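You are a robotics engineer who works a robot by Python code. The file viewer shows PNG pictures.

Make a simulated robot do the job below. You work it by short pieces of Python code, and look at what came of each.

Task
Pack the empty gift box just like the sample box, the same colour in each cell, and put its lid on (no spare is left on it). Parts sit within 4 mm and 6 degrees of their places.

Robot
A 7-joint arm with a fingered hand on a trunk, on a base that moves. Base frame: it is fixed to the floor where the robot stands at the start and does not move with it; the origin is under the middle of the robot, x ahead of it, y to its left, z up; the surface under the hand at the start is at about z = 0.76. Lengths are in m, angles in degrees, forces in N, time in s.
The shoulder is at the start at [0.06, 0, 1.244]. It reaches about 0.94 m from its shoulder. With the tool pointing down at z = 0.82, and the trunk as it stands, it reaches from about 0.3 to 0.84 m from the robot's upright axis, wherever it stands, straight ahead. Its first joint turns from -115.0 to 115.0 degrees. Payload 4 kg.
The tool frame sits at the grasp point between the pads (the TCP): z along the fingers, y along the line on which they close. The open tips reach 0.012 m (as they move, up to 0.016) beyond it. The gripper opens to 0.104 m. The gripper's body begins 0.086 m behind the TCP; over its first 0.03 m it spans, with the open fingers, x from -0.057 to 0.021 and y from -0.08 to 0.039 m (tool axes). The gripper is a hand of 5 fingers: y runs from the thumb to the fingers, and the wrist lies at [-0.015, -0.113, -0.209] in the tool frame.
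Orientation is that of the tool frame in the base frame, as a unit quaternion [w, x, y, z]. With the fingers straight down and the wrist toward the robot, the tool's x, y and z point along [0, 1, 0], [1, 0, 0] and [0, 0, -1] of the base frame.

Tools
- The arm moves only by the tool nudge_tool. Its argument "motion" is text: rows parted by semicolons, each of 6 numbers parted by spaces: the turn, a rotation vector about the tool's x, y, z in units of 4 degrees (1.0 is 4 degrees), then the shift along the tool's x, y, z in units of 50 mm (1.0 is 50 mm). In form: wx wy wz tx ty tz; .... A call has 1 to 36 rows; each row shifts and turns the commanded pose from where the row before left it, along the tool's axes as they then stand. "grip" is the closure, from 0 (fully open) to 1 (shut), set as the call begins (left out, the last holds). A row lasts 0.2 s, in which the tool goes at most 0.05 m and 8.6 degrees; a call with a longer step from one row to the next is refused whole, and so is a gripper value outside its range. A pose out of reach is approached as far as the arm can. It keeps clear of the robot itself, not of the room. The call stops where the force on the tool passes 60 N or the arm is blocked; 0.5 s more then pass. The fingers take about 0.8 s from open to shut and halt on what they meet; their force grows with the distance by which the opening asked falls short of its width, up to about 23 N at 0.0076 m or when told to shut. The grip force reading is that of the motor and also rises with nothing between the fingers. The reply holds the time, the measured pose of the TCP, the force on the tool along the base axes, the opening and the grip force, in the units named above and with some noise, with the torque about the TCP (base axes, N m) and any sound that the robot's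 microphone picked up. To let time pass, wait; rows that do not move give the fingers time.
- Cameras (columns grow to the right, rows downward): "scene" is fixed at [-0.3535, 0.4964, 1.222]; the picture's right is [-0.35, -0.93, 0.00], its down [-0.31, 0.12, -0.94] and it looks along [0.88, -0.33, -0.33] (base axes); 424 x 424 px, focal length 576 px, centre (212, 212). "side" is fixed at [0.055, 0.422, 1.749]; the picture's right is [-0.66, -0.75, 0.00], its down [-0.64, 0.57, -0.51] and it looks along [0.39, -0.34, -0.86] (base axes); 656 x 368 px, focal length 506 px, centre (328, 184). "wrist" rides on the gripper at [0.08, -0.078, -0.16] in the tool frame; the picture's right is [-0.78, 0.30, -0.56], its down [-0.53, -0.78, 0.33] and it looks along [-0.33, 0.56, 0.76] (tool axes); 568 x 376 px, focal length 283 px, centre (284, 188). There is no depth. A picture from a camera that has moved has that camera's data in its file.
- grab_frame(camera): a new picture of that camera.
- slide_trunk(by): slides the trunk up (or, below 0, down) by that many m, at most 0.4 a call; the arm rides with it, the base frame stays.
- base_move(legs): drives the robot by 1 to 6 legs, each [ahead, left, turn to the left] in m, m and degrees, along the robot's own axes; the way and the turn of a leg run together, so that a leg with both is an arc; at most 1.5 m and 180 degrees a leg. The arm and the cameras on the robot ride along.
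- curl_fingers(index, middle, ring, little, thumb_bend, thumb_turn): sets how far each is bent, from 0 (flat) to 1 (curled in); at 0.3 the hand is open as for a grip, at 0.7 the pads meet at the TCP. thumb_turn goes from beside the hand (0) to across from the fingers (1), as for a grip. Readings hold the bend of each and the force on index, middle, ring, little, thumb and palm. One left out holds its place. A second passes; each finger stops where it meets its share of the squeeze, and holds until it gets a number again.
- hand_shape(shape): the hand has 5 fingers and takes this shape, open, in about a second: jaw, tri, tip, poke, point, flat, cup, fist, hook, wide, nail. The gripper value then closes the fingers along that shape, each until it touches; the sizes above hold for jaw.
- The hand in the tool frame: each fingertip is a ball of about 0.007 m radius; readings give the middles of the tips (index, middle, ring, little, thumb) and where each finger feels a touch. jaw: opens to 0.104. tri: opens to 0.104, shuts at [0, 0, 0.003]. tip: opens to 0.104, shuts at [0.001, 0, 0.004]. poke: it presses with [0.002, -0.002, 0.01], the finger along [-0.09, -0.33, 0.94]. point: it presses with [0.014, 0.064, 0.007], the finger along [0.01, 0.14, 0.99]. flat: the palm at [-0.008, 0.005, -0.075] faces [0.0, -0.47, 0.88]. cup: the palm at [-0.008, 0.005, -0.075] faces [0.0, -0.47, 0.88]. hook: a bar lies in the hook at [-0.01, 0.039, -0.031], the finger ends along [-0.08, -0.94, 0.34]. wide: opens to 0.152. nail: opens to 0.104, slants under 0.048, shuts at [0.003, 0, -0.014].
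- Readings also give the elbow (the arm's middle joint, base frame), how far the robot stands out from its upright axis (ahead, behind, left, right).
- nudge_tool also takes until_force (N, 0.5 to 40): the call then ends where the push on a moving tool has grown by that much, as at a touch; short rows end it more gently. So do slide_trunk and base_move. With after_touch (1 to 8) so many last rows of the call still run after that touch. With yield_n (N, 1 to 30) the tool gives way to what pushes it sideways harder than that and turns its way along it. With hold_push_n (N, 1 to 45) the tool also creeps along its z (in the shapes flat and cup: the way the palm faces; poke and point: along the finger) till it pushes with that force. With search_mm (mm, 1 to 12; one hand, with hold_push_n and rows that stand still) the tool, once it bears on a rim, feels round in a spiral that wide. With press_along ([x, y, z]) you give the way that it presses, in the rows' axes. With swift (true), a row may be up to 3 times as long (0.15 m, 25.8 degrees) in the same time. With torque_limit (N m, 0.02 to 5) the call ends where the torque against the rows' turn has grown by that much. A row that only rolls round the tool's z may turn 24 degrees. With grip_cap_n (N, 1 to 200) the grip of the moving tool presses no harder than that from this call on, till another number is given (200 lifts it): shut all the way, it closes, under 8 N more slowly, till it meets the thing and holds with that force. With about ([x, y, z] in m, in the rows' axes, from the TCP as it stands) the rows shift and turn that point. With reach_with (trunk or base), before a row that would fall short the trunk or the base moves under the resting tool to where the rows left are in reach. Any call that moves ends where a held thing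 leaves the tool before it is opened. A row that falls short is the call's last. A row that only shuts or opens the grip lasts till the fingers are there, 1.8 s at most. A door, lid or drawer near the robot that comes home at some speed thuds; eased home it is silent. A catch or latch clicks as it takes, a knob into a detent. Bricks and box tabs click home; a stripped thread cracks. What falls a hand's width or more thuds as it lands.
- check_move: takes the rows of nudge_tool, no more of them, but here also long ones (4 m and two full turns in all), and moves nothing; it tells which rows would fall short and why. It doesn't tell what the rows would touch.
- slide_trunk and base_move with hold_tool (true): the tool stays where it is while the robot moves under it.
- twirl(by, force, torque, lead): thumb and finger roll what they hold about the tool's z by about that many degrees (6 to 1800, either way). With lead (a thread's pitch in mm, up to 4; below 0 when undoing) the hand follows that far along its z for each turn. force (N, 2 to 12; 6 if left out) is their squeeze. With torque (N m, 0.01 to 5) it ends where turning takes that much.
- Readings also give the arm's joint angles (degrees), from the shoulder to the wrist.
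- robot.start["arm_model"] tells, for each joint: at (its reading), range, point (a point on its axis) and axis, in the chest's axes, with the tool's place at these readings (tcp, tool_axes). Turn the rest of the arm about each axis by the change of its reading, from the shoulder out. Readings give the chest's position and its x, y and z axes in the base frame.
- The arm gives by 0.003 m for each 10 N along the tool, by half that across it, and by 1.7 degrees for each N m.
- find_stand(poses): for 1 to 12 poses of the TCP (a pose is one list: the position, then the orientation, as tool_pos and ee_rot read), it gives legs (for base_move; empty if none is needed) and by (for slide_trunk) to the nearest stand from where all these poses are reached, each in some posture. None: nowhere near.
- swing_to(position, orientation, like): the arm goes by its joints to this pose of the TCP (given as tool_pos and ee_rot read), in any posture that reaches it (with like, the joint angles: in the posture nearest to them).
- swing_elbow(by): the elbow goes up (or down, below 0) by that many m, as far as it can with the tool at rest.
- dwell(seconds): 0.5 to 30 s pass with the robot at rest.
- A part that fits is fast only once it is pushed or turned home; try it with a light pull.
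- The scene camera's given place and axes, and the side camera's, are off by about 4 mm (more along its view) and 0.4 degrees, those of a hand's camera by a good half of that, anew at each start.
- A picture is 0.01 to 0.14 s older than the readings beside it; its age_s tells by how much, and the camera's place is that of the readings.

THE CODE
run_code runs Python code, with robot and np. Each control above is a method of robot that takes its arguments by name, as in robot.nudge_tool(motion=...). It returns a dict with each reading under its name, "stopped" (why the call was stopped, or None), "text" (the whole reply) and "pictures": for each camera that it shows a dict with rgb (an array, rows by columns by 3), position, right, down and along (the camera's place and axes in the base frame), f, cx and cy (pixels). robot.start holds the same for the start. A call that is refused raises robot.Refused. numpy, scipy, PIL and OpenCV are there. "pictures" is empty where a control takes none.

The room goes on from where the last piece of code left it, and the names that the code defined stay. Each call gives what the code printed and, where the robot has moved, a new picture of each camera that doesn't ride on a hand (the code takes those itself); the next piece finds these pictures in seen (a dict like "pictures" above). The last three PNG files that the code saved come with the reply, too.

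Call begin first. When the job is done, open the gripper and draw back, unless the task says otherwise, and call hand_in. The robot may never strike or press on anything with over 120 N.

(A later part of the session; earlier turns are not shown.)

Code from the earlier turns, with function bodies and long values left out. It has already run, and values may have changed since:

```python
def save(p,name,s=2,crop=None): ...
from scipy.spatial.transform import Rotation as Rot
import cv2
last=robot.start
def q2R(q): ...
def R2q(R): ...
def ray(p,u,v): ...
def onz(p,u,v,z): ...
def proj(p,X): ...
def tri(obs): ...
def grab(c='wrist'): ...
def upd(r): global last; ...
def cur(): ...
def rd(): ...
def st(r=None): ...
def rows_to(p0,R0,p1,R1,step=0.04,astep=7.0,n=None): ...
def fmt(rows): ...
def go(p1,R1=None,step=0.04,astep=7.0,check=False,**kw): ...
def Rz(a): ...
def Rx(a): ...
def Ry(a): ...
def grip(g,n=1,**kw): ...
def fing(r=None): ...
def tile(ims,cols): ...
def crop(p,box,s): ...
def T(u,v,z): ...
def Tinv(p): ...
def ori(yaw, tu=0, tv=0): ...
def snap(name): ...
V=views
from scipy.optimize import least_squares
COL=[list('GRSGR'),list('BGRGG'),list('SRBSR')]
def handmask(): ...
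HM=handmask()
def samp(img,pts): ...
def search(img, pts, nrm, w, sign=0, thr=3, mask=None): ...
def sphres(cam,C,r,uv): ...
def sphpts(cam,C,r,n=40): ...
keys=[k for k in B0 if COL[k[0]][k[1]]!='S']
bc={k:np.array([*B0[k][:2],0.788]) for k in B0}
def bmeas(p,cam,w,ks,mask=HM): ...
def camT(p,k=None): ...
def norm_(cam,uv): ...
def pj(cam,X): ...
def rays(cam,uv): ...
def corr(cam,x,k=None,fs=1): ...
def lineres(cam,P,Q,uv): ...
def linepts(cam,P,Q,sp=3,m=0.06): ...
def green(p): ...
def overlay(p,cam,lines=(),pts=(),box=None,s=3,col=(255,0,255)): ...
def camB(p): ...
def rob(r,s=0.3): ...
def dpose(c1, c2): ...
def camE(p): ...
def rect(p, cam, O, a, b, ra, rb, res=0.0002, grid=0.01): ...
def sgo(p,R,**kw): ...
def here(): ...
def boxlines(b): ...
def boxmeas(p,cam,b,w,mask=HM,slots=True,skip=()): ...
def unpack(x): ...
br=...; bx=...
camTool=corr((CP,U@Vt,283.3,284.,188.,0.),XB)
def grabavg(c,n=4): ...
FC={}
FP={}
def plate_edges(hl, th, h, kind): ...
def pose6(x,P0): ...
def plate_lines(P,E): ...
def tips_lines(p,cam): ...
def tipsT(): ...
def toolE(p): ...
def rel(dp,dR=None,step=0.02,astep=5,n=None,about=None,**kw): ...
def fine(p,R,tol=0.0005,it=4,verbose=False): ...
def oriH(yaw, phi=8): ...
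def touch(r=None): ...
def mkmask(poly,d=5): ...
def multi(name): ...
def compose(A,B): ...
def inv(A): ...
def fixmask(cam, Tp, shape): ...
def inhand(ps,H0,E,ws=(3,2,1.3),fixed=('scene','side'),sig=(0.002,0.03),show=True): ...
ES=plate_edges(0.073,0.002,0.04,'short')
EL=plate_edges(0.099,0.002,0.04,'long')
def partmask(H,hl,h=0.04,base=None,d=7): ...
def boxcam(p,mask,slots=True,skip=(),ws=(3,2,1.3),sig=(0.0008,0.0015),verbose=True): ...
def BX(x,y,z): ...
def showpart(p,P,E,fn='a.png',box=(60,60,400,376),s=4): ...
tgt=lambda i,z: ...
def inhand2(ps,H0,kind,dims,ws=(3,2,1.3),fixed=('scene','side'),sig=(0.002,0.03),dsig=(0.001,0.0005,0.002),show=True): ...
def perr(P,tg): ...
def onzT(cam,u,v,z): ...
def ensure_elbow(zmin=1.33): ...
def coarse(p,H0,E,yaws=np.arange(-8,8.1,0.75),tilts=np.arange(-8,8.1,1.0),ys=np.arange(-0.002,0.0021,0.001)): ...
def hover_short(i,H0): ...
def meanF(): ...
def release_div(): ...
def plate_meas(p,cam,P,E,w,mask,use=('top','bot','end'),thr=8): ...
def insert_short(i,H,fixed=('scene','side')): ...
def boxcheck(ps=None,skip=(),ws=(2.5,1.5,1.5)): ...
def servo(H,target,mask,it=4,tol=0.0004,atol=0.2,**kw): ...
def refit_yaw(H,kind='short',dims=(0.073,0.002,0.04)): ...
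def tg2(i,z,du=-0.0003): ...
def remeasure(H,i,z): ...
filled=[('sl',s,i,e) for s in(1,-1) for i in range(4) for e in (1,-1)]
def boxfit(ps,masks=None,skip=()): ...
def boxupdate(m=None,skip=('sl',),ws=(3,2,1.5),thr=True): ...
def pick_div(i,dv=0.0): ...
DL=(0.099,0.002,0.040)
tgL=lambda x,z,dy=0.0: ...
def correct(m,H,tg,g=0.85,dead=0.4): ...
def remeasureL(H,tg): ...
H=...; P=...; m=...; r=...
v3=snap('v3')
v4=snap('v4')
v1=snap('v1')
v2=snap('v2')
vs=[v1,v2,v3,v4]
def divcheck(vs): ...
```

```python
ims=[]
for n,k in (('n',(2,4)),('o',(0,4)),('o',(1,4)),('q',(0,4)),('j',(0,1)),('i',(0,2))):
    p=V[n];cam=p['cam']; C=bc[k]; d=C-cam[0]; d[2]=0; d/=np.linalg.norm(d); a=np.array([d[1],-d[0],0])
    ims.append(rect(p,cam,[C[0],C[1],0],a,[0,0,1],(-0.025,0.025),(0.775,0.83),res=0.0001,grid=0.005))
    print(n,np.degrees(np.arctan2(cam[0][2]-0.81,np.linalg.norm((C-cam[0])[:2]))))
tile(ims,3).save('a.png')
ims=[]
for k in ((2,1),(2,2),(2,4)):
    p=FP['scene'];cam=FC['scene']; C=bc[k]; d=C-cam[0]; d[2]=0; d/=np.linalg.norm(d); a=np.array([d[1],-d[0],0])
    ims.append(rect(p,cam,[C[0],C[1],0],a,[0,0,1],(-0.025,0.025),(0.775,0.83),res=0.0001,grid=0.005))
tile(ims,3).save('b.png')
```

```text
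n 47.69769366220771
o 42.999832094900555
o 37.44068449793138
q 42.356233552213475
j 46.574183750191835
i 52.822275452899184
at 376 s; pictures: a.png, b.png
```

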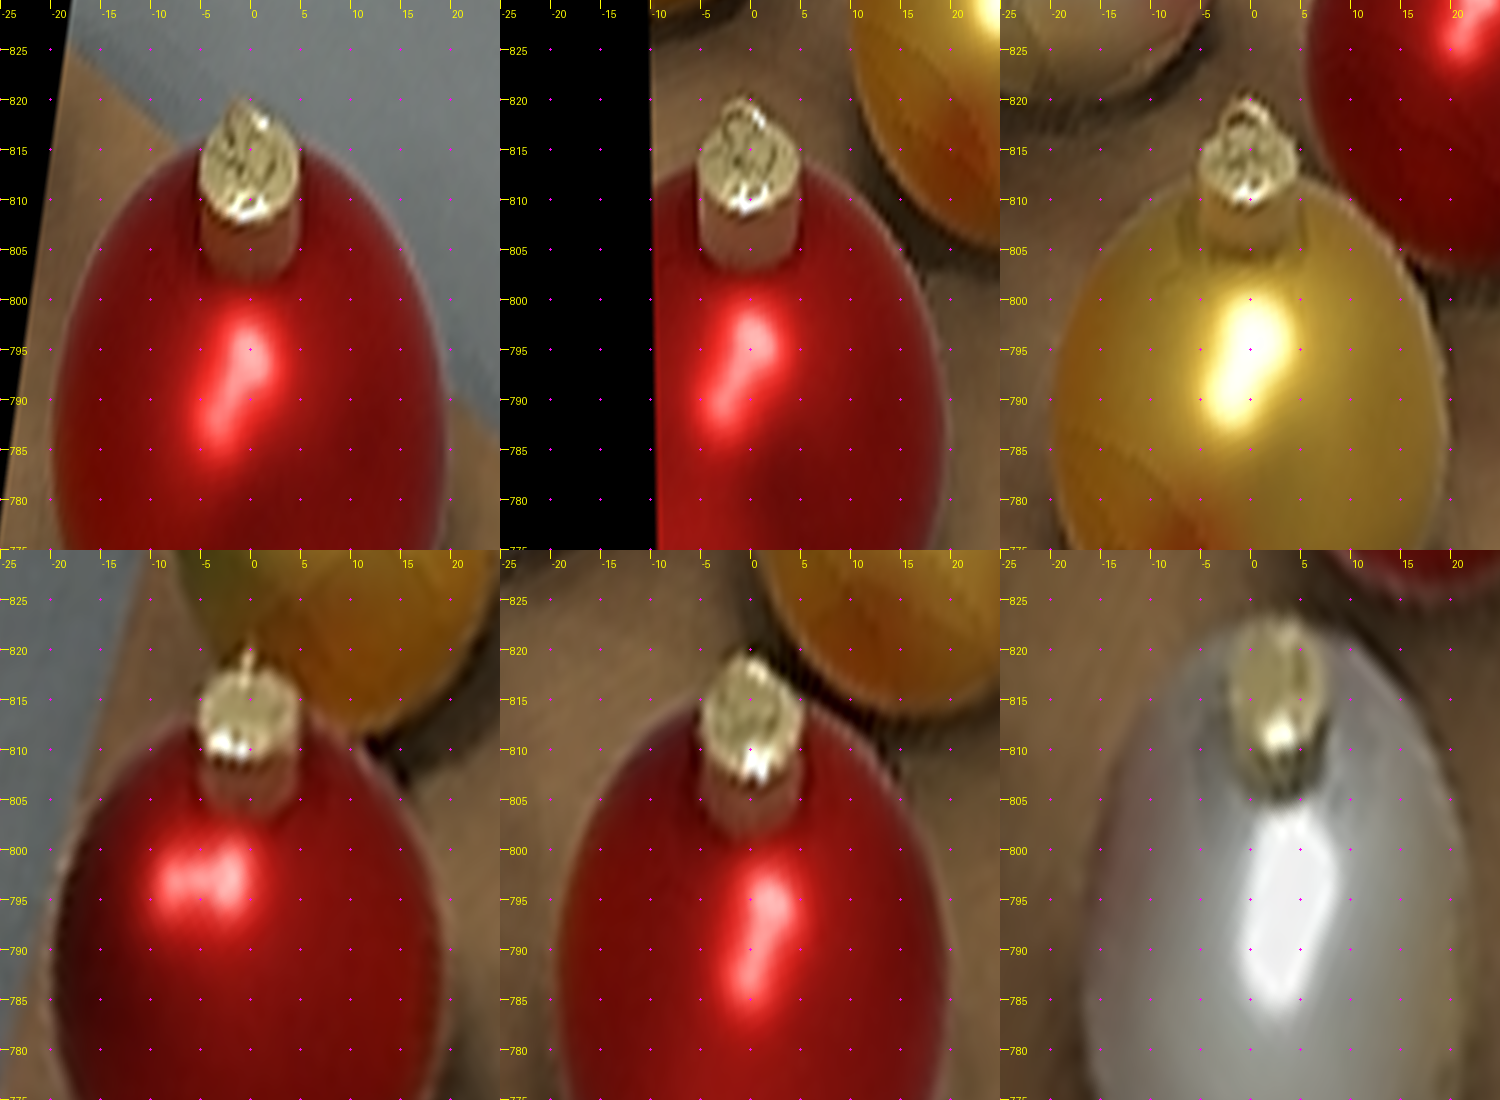

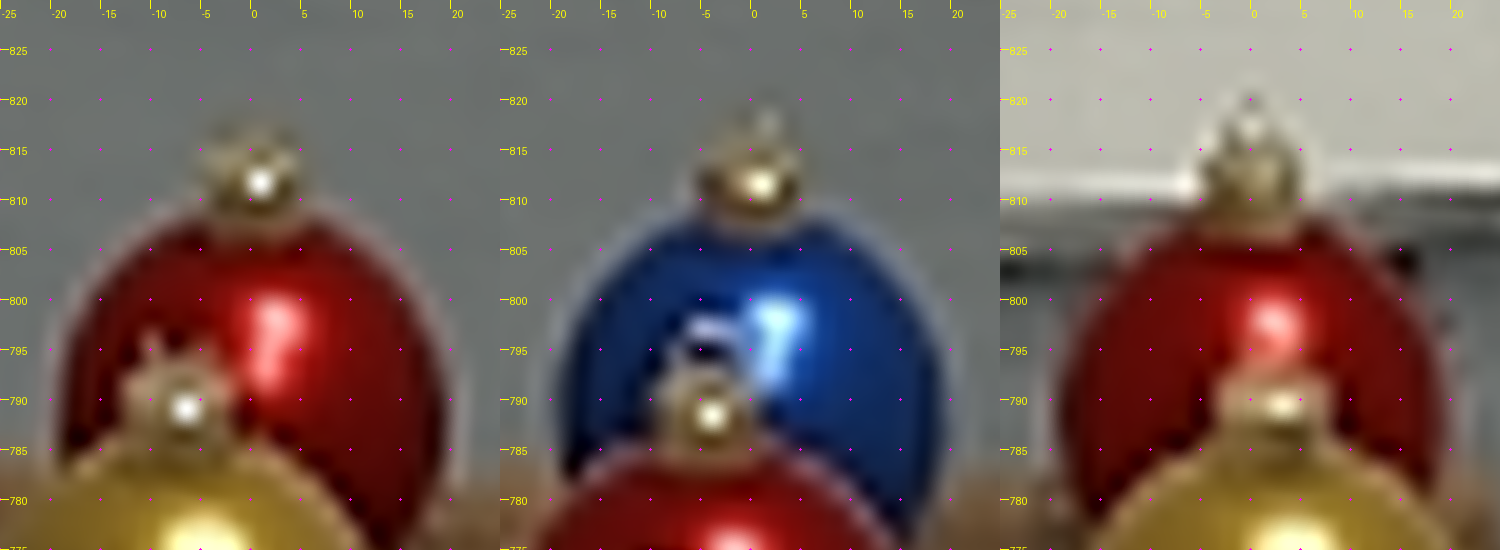

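```python
A_=np.array([[1,k[0],k[1]] for k in keys],float); co=np.linalg.lstsq(A_,np.array([bc[k] for k in keys]),rcond=None)[0]; print(co)
BG={(i,j):np.r_[(np.array([1,i,j])@co)[:2],0.788] for i in range(3) for j in range(5)}
print(np.array([bc[k]-BG[k] for k in keys]).round(4).T*1000)
upd(robot.hand_shape(shape='tip')); grip(0.83,4,grip_cap_n=4); fing()
k=(0,4); C=BG[k]
sgo((C[0],C[1],0.88),oriH(70,3)); sgo((C[0],C[1],0.84),oriH(70,3),step=0.02); here()
p=snap('t'); cam=camE(p)
tp=np.concatenate([sphpts(camTool,np.array(last['fingertips'][i]),0.007,16)[0] for i in (0,4)]+[sphpts(cam,C,0.0197,40)[0]])
overlay(p,cam,[],tp,(160,150,400,376),5).save('a.png')
crop(grabavg('scene'),(130,170,250,290),8).save('b.png')
```

```text
[[ 0.4828  0.5809  0.7884]
 [ 0.0561  0.0004 -0.0002]
 [ 0.0004 -0.056  -0.    ]]
[[-0.4  0.4 -0.1  0.2  0.2 -0.2  0.  -0.1 -0.1  0.2 -0.1  0. ]
 [-0.2  0.3  0.1 -0.1  0.1 -0.1  0.  -0.1 -0.1 -0.   0.   0.1]
 [ 0.9 -0.2  0.3  0.1  0.1  0.6 -0.5  0.2  0.3 -0.3  0.1 -0.2]]
tip w 0.0175 gf 0.1 bend [0.63, 0.93, 0.95, 0.96, 0.63, 1.0] ff [0.1, 0.0, 0.0, 0.0, 0.0, 0.0] 
  tips [[0.0, 0.0151, 0.0037], [-0.0091, -0.0036, -0.0476], [-0.0245, -0.0071, -0.0564], [-0.0374, -0.0083, -0.0624], [0.0, -0.0159, 0.0025]]
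at [0.485  0.3565 0.8398] yaw,tv,tu [69.8 -1.2  2.4] J [17.1, 80.0, 40.9, 90.1, -139.8, 5.7, 70.0] elb [0.4  0.01 1.31] F [0.0, 0.6, 0.6] w 0.0179 gf 0.0
at 382 s; pictures: scene, side, a.png, b.png
```

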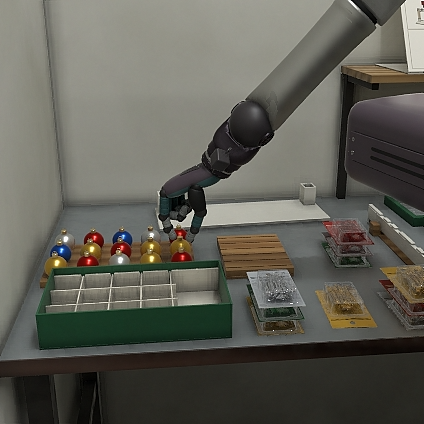

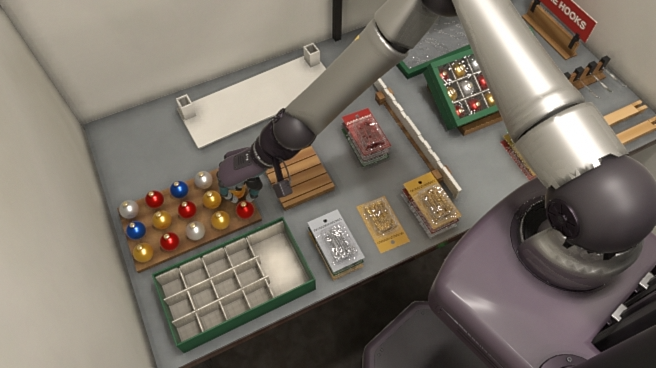

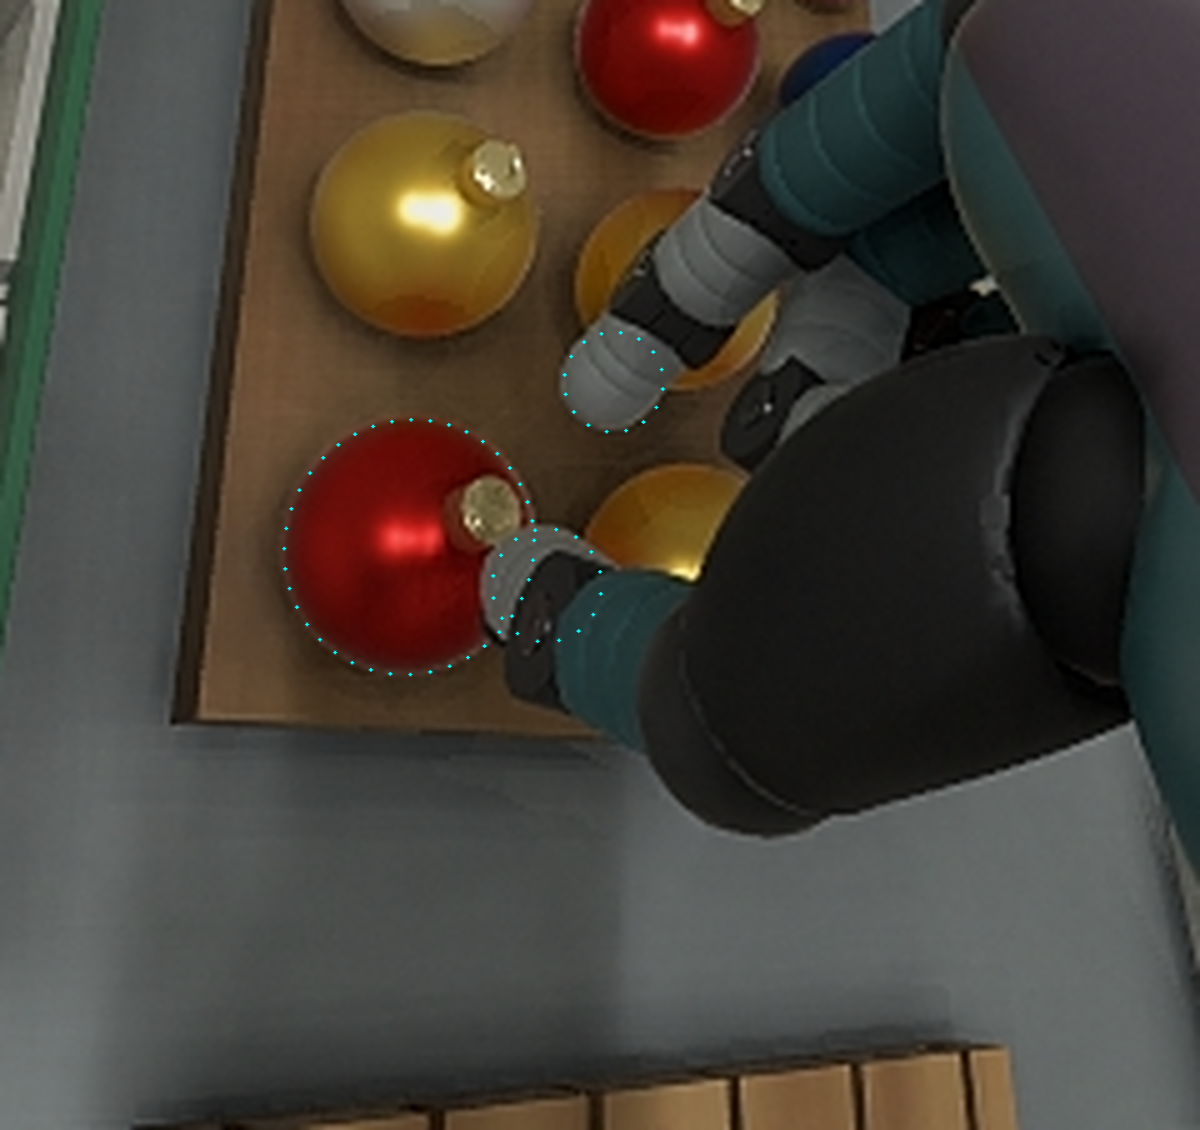

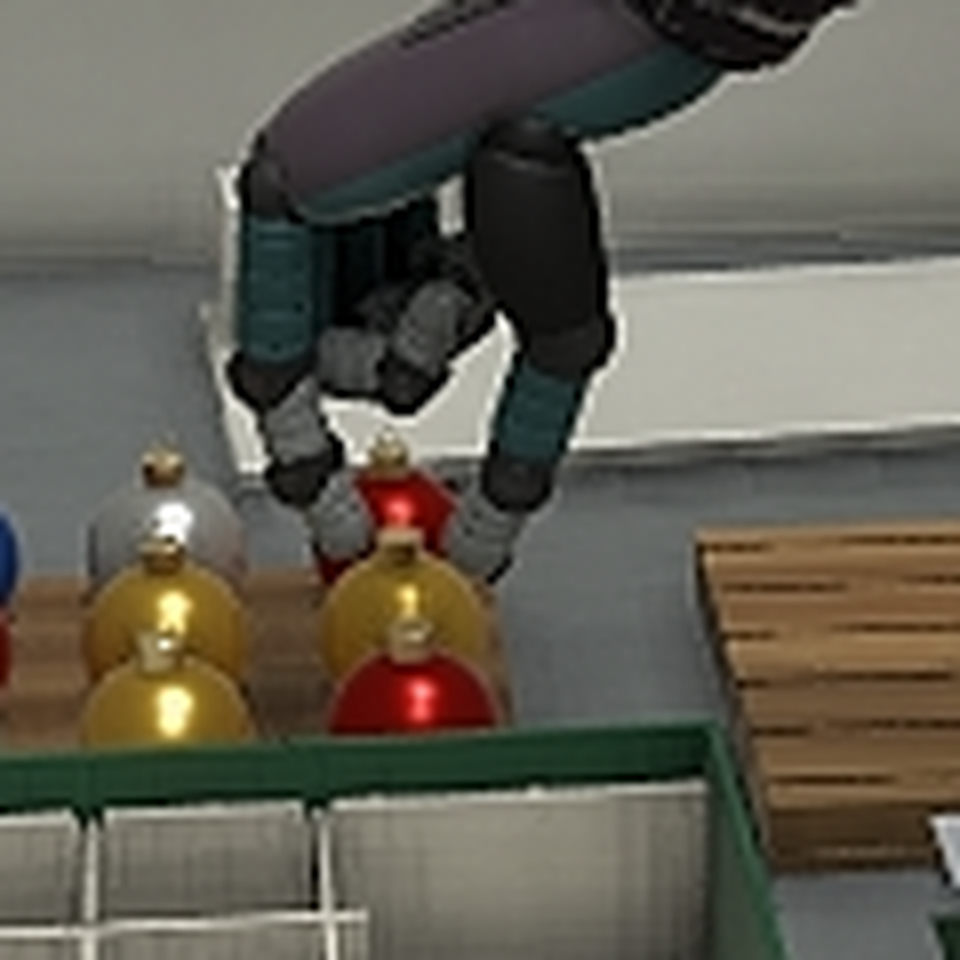

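```python
HMT=mkmask([(270,226),(280,200),(306,172),(345,145),(366,135),(420,155),(480,205),(530,250),(568,258),(568,376),(400,376),(385,295),(315,318),(290,308),(258,290),(254,262),(270,250)])
left=set(BG)
def baubcam(p,mask=HMT,verbose=False):
    c0=camE(p); d=np.zeros(6); green(p)
    for w in (3,1.5):
        cam=corr(c0,d); ms=[]
        for k in left:
            if COL[k[0]][k[1]]=='S' or (BG[k]-cam[0])@cam[1][:,2]<0.1: continue
            pts,nr=sphpts(cam,BG[k],br); o,ok=search(p['col'],pts,nr,w,0,14,mask)
            if ok.sum()>12: ms.append((k,o[ok]))
        def f(x):
            cam=corr(c0,x); return np.concatenate([rob(sphres(cam,BG[k],br,uv))/1.0 for k,uv in ms]+[x[:3]/0.0007,x[3:]/0.001])
        d=least_squares(f,d,x_scale='jac').x
    p['cam']=corr(c0,d)
    if verbose: print('  baubcam',len(ms),(c0[1]@d[:3]*1000).round(2))
    return p['cam']
PIN=np.array([0.0002,0.0,0.0031])
def pin_servo(target,camf,tol=0.0005,it=4):
    for i in range(it):
        p=snap('t'); camf(p); Tp=toolE(p); e=np.array(target)-(Tp[0]+Tp[1]@PIN)
        if np.abs(e[:2]).max()<tol or i==it-1: break
        rel(e*(1 if np.abs(e).max()>0.002 else 0.75),step=0.01)
    print('pin err',(e*1000).round(2)); return p,e
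p,e=pin_servo(C+[0,0,0.034],baubcam)
r=rel([0,0,-0.034+0.0243+e[2]],step=0.002,until_force=1.5); here(); fing(); print(touch())
p=snap('t'); baubcam(p,verbose=True); Tp=toolE(p); print('pin rel',(Tp[0]+Tp[1]@PIN-C)*1000)
im1=crop(p,(210,190,350,310),5); im2=crop(grabavg('scene'),(155,215,215,275),10)
grip(1.0,7,grip_cap_n=4); fing(); print(touch()); p=snap('t'); fing(); print(touch(),meanF())
tile([im1,im2,crop(p,(210,190,350,310),5),crop(grabavg('scene'),(155,215,215,275),10)],2).save('a.png')
```

```text
pin err [ -0.06  -0.27 -14.49]
at [0.4841 0.3571 0.8142] yaw,tv,tu [69.8 -1.2  2.4] J [17.6, 84.4, 41.8, 87.8, -141.2, 6.7, 68.2] elb [0.41 0.   1.28] F [-0.1, -0.1, 0.8] w 0.0179 gf 0.1 
tip w 0.0179 gf 0.1 bend [0.63, 0.93, 0.95, 0.96, 0.63, 1.0] ff [0.0, 0.0, 0.0, 0.1, 0.0, 0.1] 
  tips [[0.0, 0.0151, 0.0037], [-0.0091, -0.0036, -0.0476], [-0.0245, -0.0071, -0.0564], [-0.0374, -0.0083, -0.0624], [0.0, -0.0159, 0.0025]]
[]
  baubcam 8 [0.48 0.26 0.19]
pin rel [ 0.3121  0.4695 24.3158]
tip w 0.0057 gf 4.1 bend [0.67, 0.98, 1.0, 1.0, 0.67, 1.0] ff [4.8, 0.0, 0.0, 0.0, 3.9, 0.1] 
  tips [[0.0007, 0.0093, 0.0039], [-0.008, -0.003, -0.0549], [-0.0248, -0.0065, -0.0626], [-0.0355, -0.0066, -0.0668], [0.0001, -0.0117, 0.0026]]
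['touch: [[0.0, 0.0049, 0.0049], -, -, -, [-0.0007, -0.0057, 0.0036]]']
tip w 0.0057 gf 4.0 bend [0.67, 0.98, 1.0, 1.0, 0.67, 1.0] ff [4.8, 0.0, 0.0, 0.1, 3.9, 0.0] 
  tips [[0.0007, 0.0093, 0.0039], [-0.008, -0.003, -0.0549], [-0.0248, -0.0065, -0.0626], [-0.0355, -0.0066, -0.0668], [0.0001, -0.0117, 0.0026]]
['touch: [[0.0002, 0.0045, 0.0042], -, -, -, [0.0, -0.0058, 0.0034]]'] [0.17, 0.15, 0.5]
at 389 s; pictures: scene, side, a.png
```

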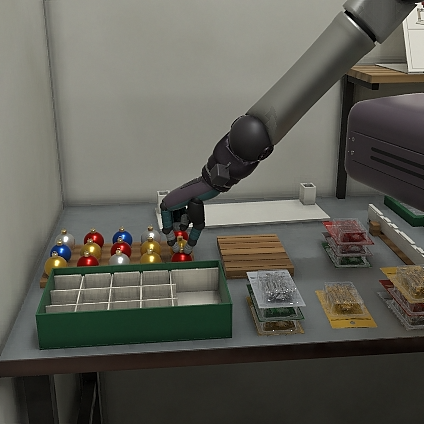

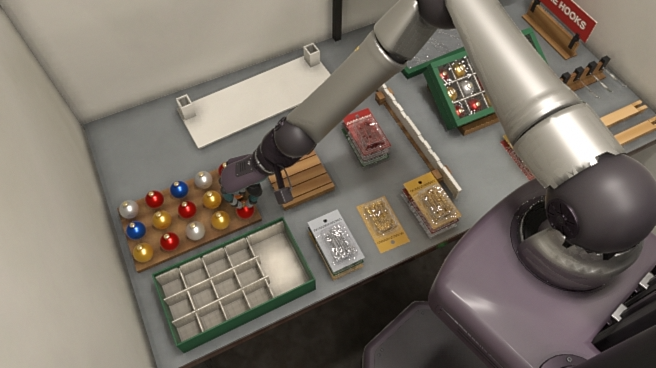

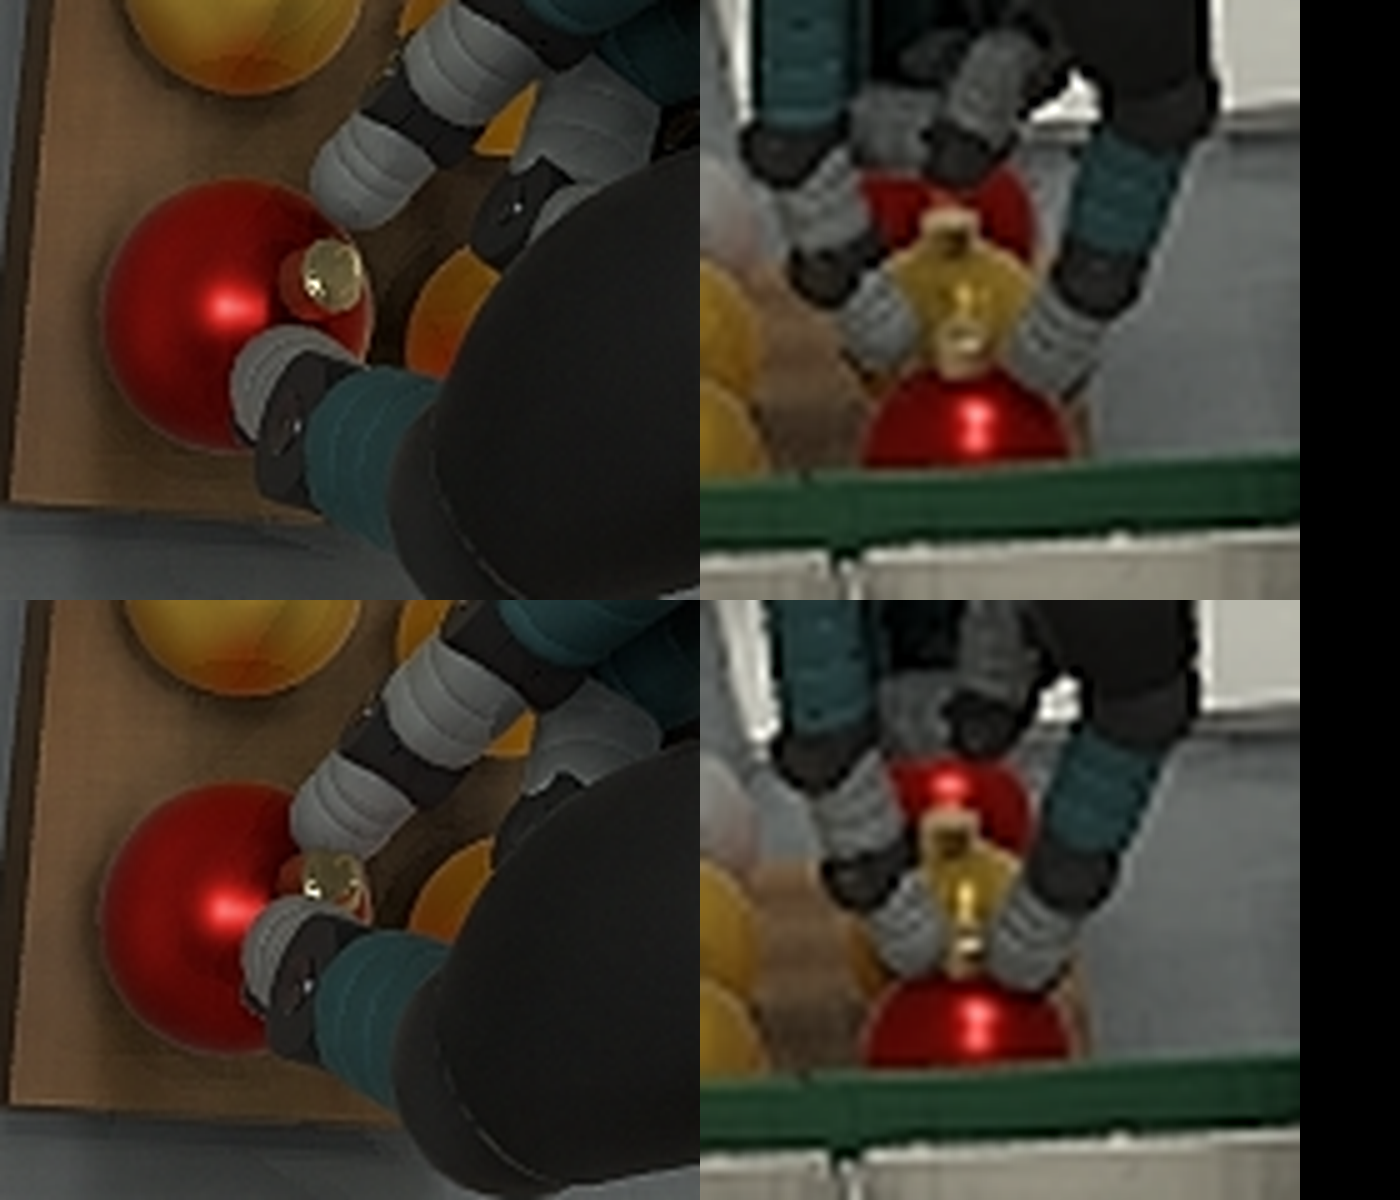

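```python
rel([0,0,0.012],step=0.002); fing(); print(touch())
p=snap('t'); im1=crop(p,(210,190,350,310),5); im2=crop(grabavg('scene'),(155,205,215,265),10)
HMC=mkmask([(266,226),(280,200),(306,172),(345,145),(366,135),(420,155),(480,205),(530,250),(568,258),(568,376),(400,376),(385,295),(315,310),(290,300),(260,280),(256,262),(262,246)],3)
def held(p,C0=np.array([0.0002,-0.0015,0.0274]),r=0.0197,thr=10):
    green(p); C=C0.copy()
    for w in (5,3,1.5):
        pts,nr=sphpts(camTool,C,r,70); o,ok=search(p['col'],pts,nr,w,0,thr,HMC)
        f=lambda x: np.r_[rob(sphres(camTool,x,r,o[ok])),(np.linalg.norm(x-[0,-0.0005,0.0033])-0.024)/0.0005]
        s=least_squares(f,C,x_scale=1e-3); C=s.x
    return C,ok.sum(),np.median(np.abs(s.fun))
print(held(p))
rel([0,0,0.045],step=0.008); fing(); print(touch())
p=snap('t'); print(held(p))
tile([im1,im2,crop(p,(210,190,350,310),5),crop(grabavg('scene'),(155,175,215,235),10)],2).save('a.png')
```

```text
tip w 0.0057 gf 4.0 bend [0.67, 0.98, 1.0, 1.0, 0.67, 1.0] ff [4.1, 0.0, 0.1, 0.1, 4.1, 0.0] 
  tips [[0.0007, 0.0093, 0.0039], [-0.008, -0.003, -0.0549], [-0.0248, -0.0065, -0.0626], [-0.0355, -0.0066, -0.0668], [0.0001, -0.0117, 0.0026]]
['touch: [[-0.0002, 0.0038, 0.0034], -, -, -, [-0.0005, -0.0058, 0.003]]']
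(array([ 0.0004, -0.0032,  0.0272]), np.int64(35), np.float64(0.31679642962696786))
tip w 0.0057 gf 3.9 bend [0.67, 0.98, 1.0, 1.0, 0.67, 1.0] ff [4.1, 0.0, 0.1, 0.0, 4.1, 0.0] 
  tips [[0.0007, 0.0093, 0.0039], [-0.008, -0.003, -0.0549], [-0.0248, -0.0065, -0.0626], [-0.0355, -0.0066, -0.0668], [0.0001, -0.0117, 0.0026]]
['touch: [[0.0002, 0.0035, 0.0041], -, -, -, [-0.0003, -0.0063, 0.0036]]']
(array([ 0.0001, -0.0025,  0.0272]), np.int64(39), np.float64(0.2964094681317907))
at 393 s; pictures: scene, side, a.png
```

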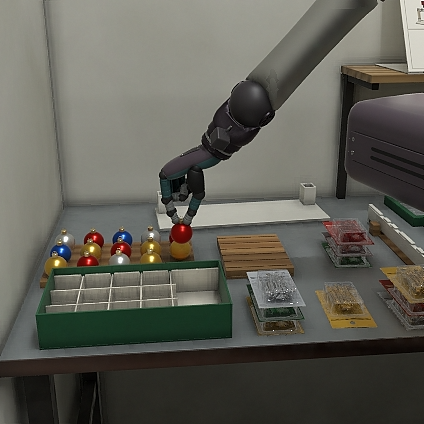

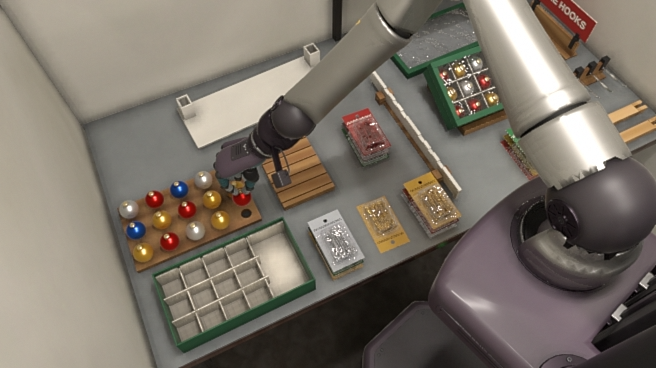

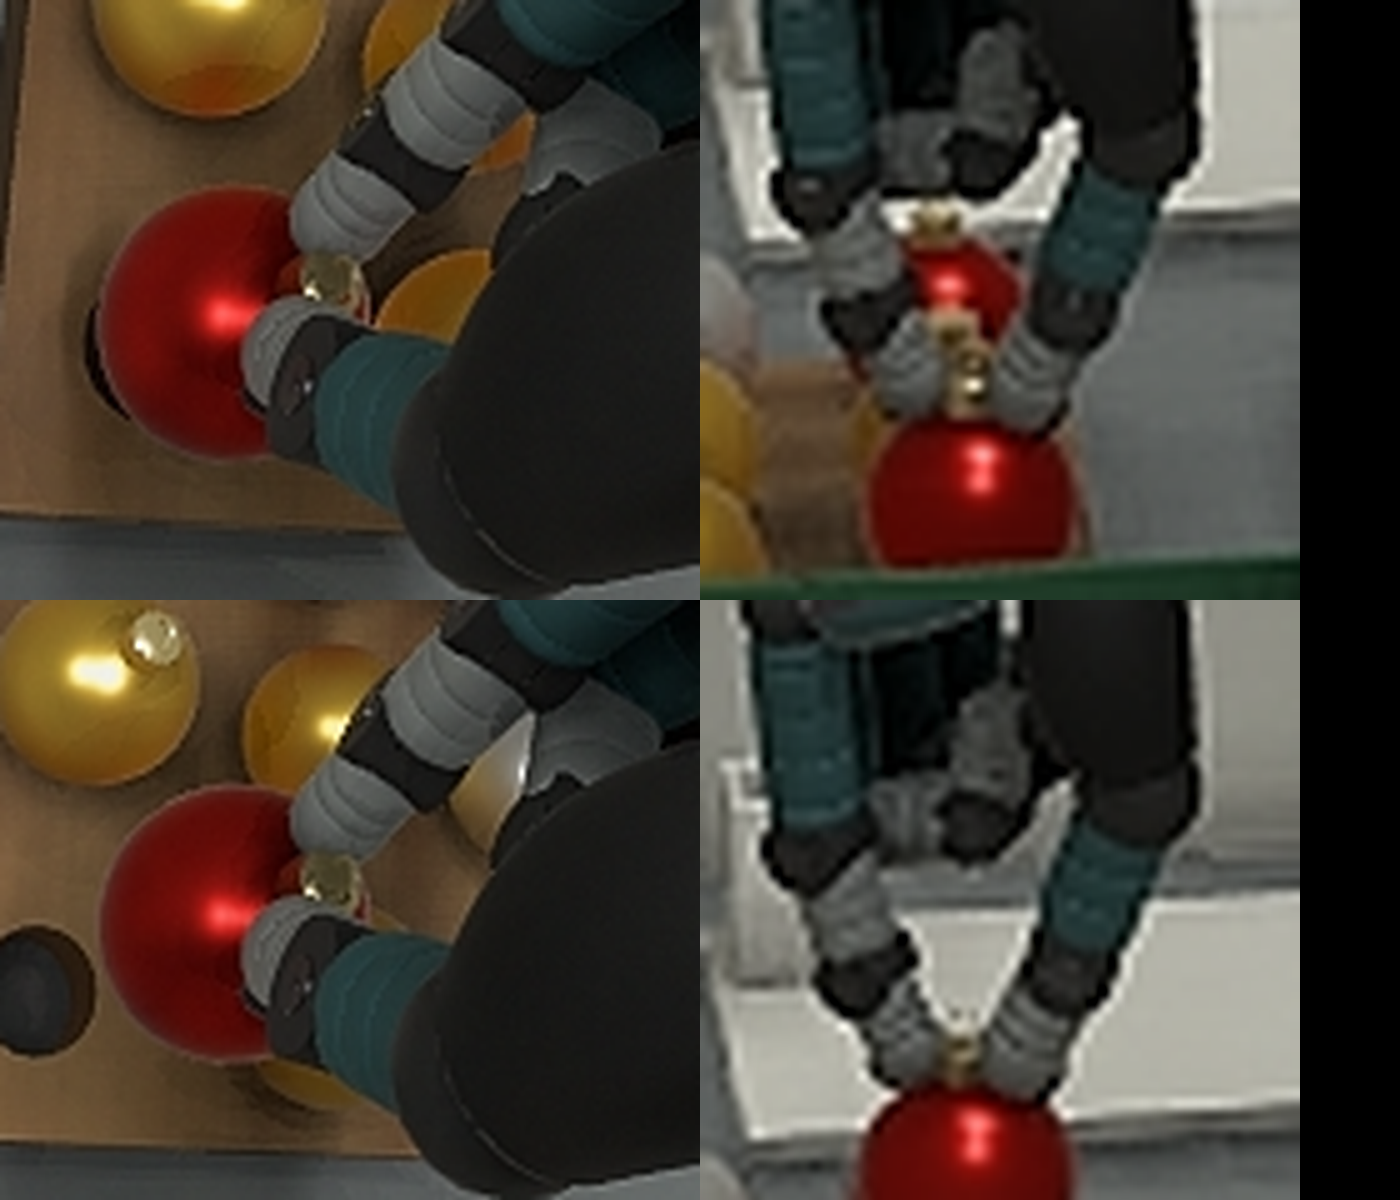

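```python
left.discard((0,4))
CELL=lambda r,c,z:BX((0.048,0,-0.048)[r],0.114-0.048*c,z)
def ballmask(C):
    m=np.zeros((376,568),np.uint8); cv2.fillPoly(m,[cv2.convexHull(sphpts(camTool,C,0.022,40)[0].astype(np.int32))],1); return (m>0)|HMT
SK=filled+['fv']
def ball_servo(target,Cb,tol=0.0006,it=4):
    mk=ballmask(Cb)
    for i in range(it):
        p=snap('t'); boxcam(p,mk,skip=SK,verbose=False); Tp=toolE(p); e=np.array(target)-(Tp[0]+Tp[1]@Cb)
        if (np.abs(e[:2]).max()<tol and abs(e[2])<0.004) or i==it-1: break
        rel(e*(1 if np.abs(e).max()>0.002 else 0.75),step=0.01)
    print('ball err',(e*1000).round(2)); return p,e
Cb=held(p)[0]
sgo(CELL(1,2,0.875),oriH(91,3),step=0.025); here()
p=snap('t'); Cb,n_,r_=held(p); print(Cb,n_,r_)
p,e=ball_servo(CELL(1,2,0.83),Cb)
rel([0,0,0.790-(0.83-e[2])],step=0.005,until_force=1.5)
p=snap('t'); boxcam(p,ballmask(Cb),skip=SK); Tp=toolE(p); Cb=held(p)[0]; B=Tp[0]+Tp[1]@Cb; print('ball rel cell',(B-CELL(1,2,0.7827))*1000,Cb)
r=rel([0,0,0.7805-B[2]],step=0.001,until_force=1.2); here(); fing(); print(touch())
p=snap('t'); boxcam(p,ballmask(Cb),skip=SK); Tp=toolE(p); Cb=held(p)[0]; B=Tp[0]+Tp[1]@Cb; print('ball rel cell',(B-CELL(1,2,0.7827))*1000,Cb,meanF())
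crop(p,(160,140,380,340),5).save('a.png')
```

```text
at [0.3403 0.4524 0.8743] yaw,tv,tu [90.8  0.1  3.2] J [2.2, 74.8, 42.1, 97.4, -142.9, 4.8, 72.6] elb [0.38 0.09 1.34] F [-0.3, -0.3, -0.2] w 0.0057 gf 4.4 
[-0.0001 -0.0024  0.0273] 36 0.2448679619428469
ball err [-0.09  0.85 -0.32]
  boxcam [-0.56  0.22  0.06] [0.03 0.03 0.  ] res 0.10 90
ball rel cell [1.6808 0.9363 7.23  ] [-0.0015 -0.001   0.0273]
STOPPED stopped in row 10: the force on the tool changed by as much as was asked; the commanded pose now lies on the row's line, as far along as the tool got
at [0.3407 0.4509 0.8105] yaw,tv,tu [90.6  0.2  3.2] J [4.3, 86.6, 44.2, 92.0, -143.3, 7.7, 63.5] elb [0.4  0.08 1.26] F [-0.8, -0.3, 0.4] w 0.0057 gf 3.8 stopped in row 10: the force on the tool changed by as much as was asked; the commanded pose now lies on the row's line, as far along as the tool got
tip w 0.0057 gf 3.8 bend [0.67, 0.98, 1.0, 1.0, 0.67, 1.0] ff [4.3, 0.0, 0.0, 0.0, 4.3, 0.0] 
  tips [[0.0007, 0.0093, 0.0039], [-0.008, -0.003, -0.0549], [-0.0248, -0.0065, -0.0626], [-0.0355, -0.0066, -0.0668], [0.0001, -0.0117, 0.0026]]
['touch: [[0.0002, 0.0045, 0.0037], -, -, -, [-0.0008, -0.0057, 0.0041]]']
  boxcam [ 0.5  -0.48  0.01] [-0.03 -0.03 -0.02] res 0.09 89
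ball rel cell [4.2542 1.4651 1.3264] [-0.0036 -0.0001  0.027 ] [0.12, -0.14, 0.76]
at 406 s; pictures: scene, side, a.png
```

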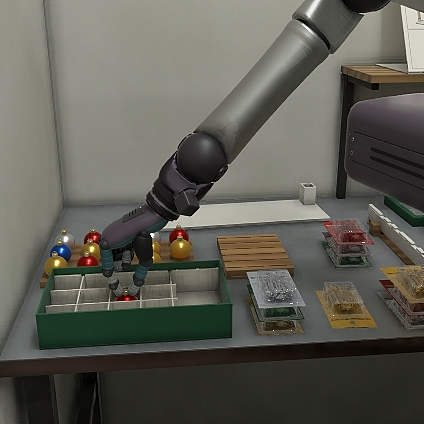

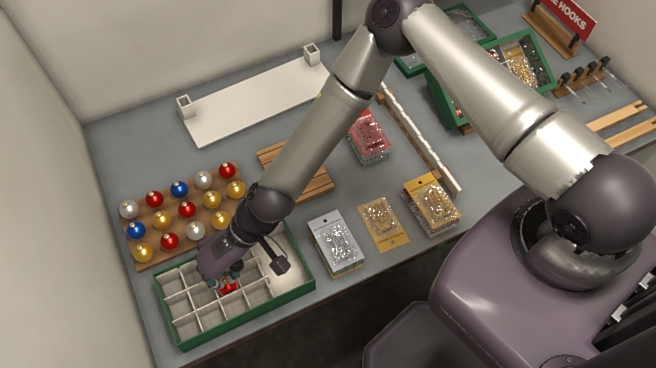

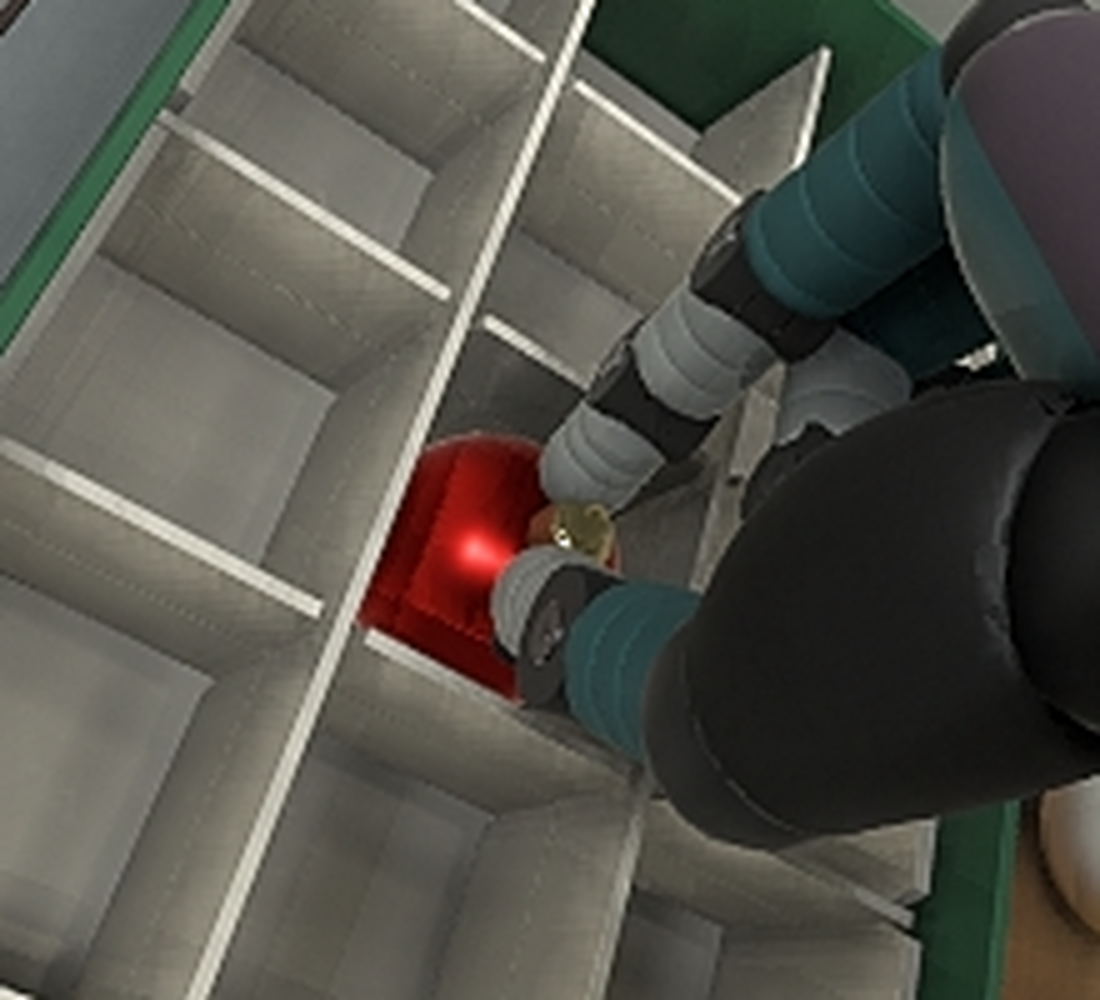

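```python
grip(0.87,5); fing(); p=snap('t'); im1=crop(p,(210,190,350,310),5)
rel([0,0,0.015],step=0.004); p=snap('t'); im2=crop(p,(210,190,350,310),5)
sgo(CELL(1,2,0.87)+[0.06,0.05,0],oriH(91,3),step=0.025); upd(robot.dwell(seconds=2)); p=snap('t'); boxcam(p,HMT,skip=SK)
def capcirc(cam,c,r=0.005,n=16):
    th=np.linspace(0,2*np.pi,n,endpoint=False); return pj(cam,c+np.stack([np.cos(th),np.sin(th),0*th],1)*r)
def cellview(p,r,c,cam=None,hw=35,s=8):
    cam=cam or p['cam']; C=CELL(r,c,0.783); q=pj(cam,C)
    box=tuple(int(t) for t in (q[0]-hw,q[1]-hw,q[0]+hw,q[1]+hw))
    return overlay(p,cam,[],np.concatenate([sphpts(cam,C,0.0197,24)[0],capcirc(cam,C+[0,0,0.0257],n=8)]),box,s)
sd=grabavg('side'); sc=grabavg('scene')
tile([im1,im2,cellview(p,1,2,s=9),cellview(sd,1,2,FC['side'],18,17)],2).save('a.png')
```

```text
tip w 0.0126 gf 0.1 bend [0.63, 0.94, 0.96, 0.97, 0.65, 1.0] ff [0.0, 0.0, 0.0, 0.0, 0.1, 0.0] 
  tips [[-0.0007, 0.0139, 0.0036], [-0.0078, -0.0038, -0.0489], [-0.0254, -0.0076, -0.0555], [-0.0355, -0.0081, -0.0624], [0.0, -0.0145, 0.0033]]
  boxcam [ 0.85  0.14 -0.28] [ 0.01 -0.05  0.  ] res 0.11 304
at 414 s; pictures: scene, side, a.png
```

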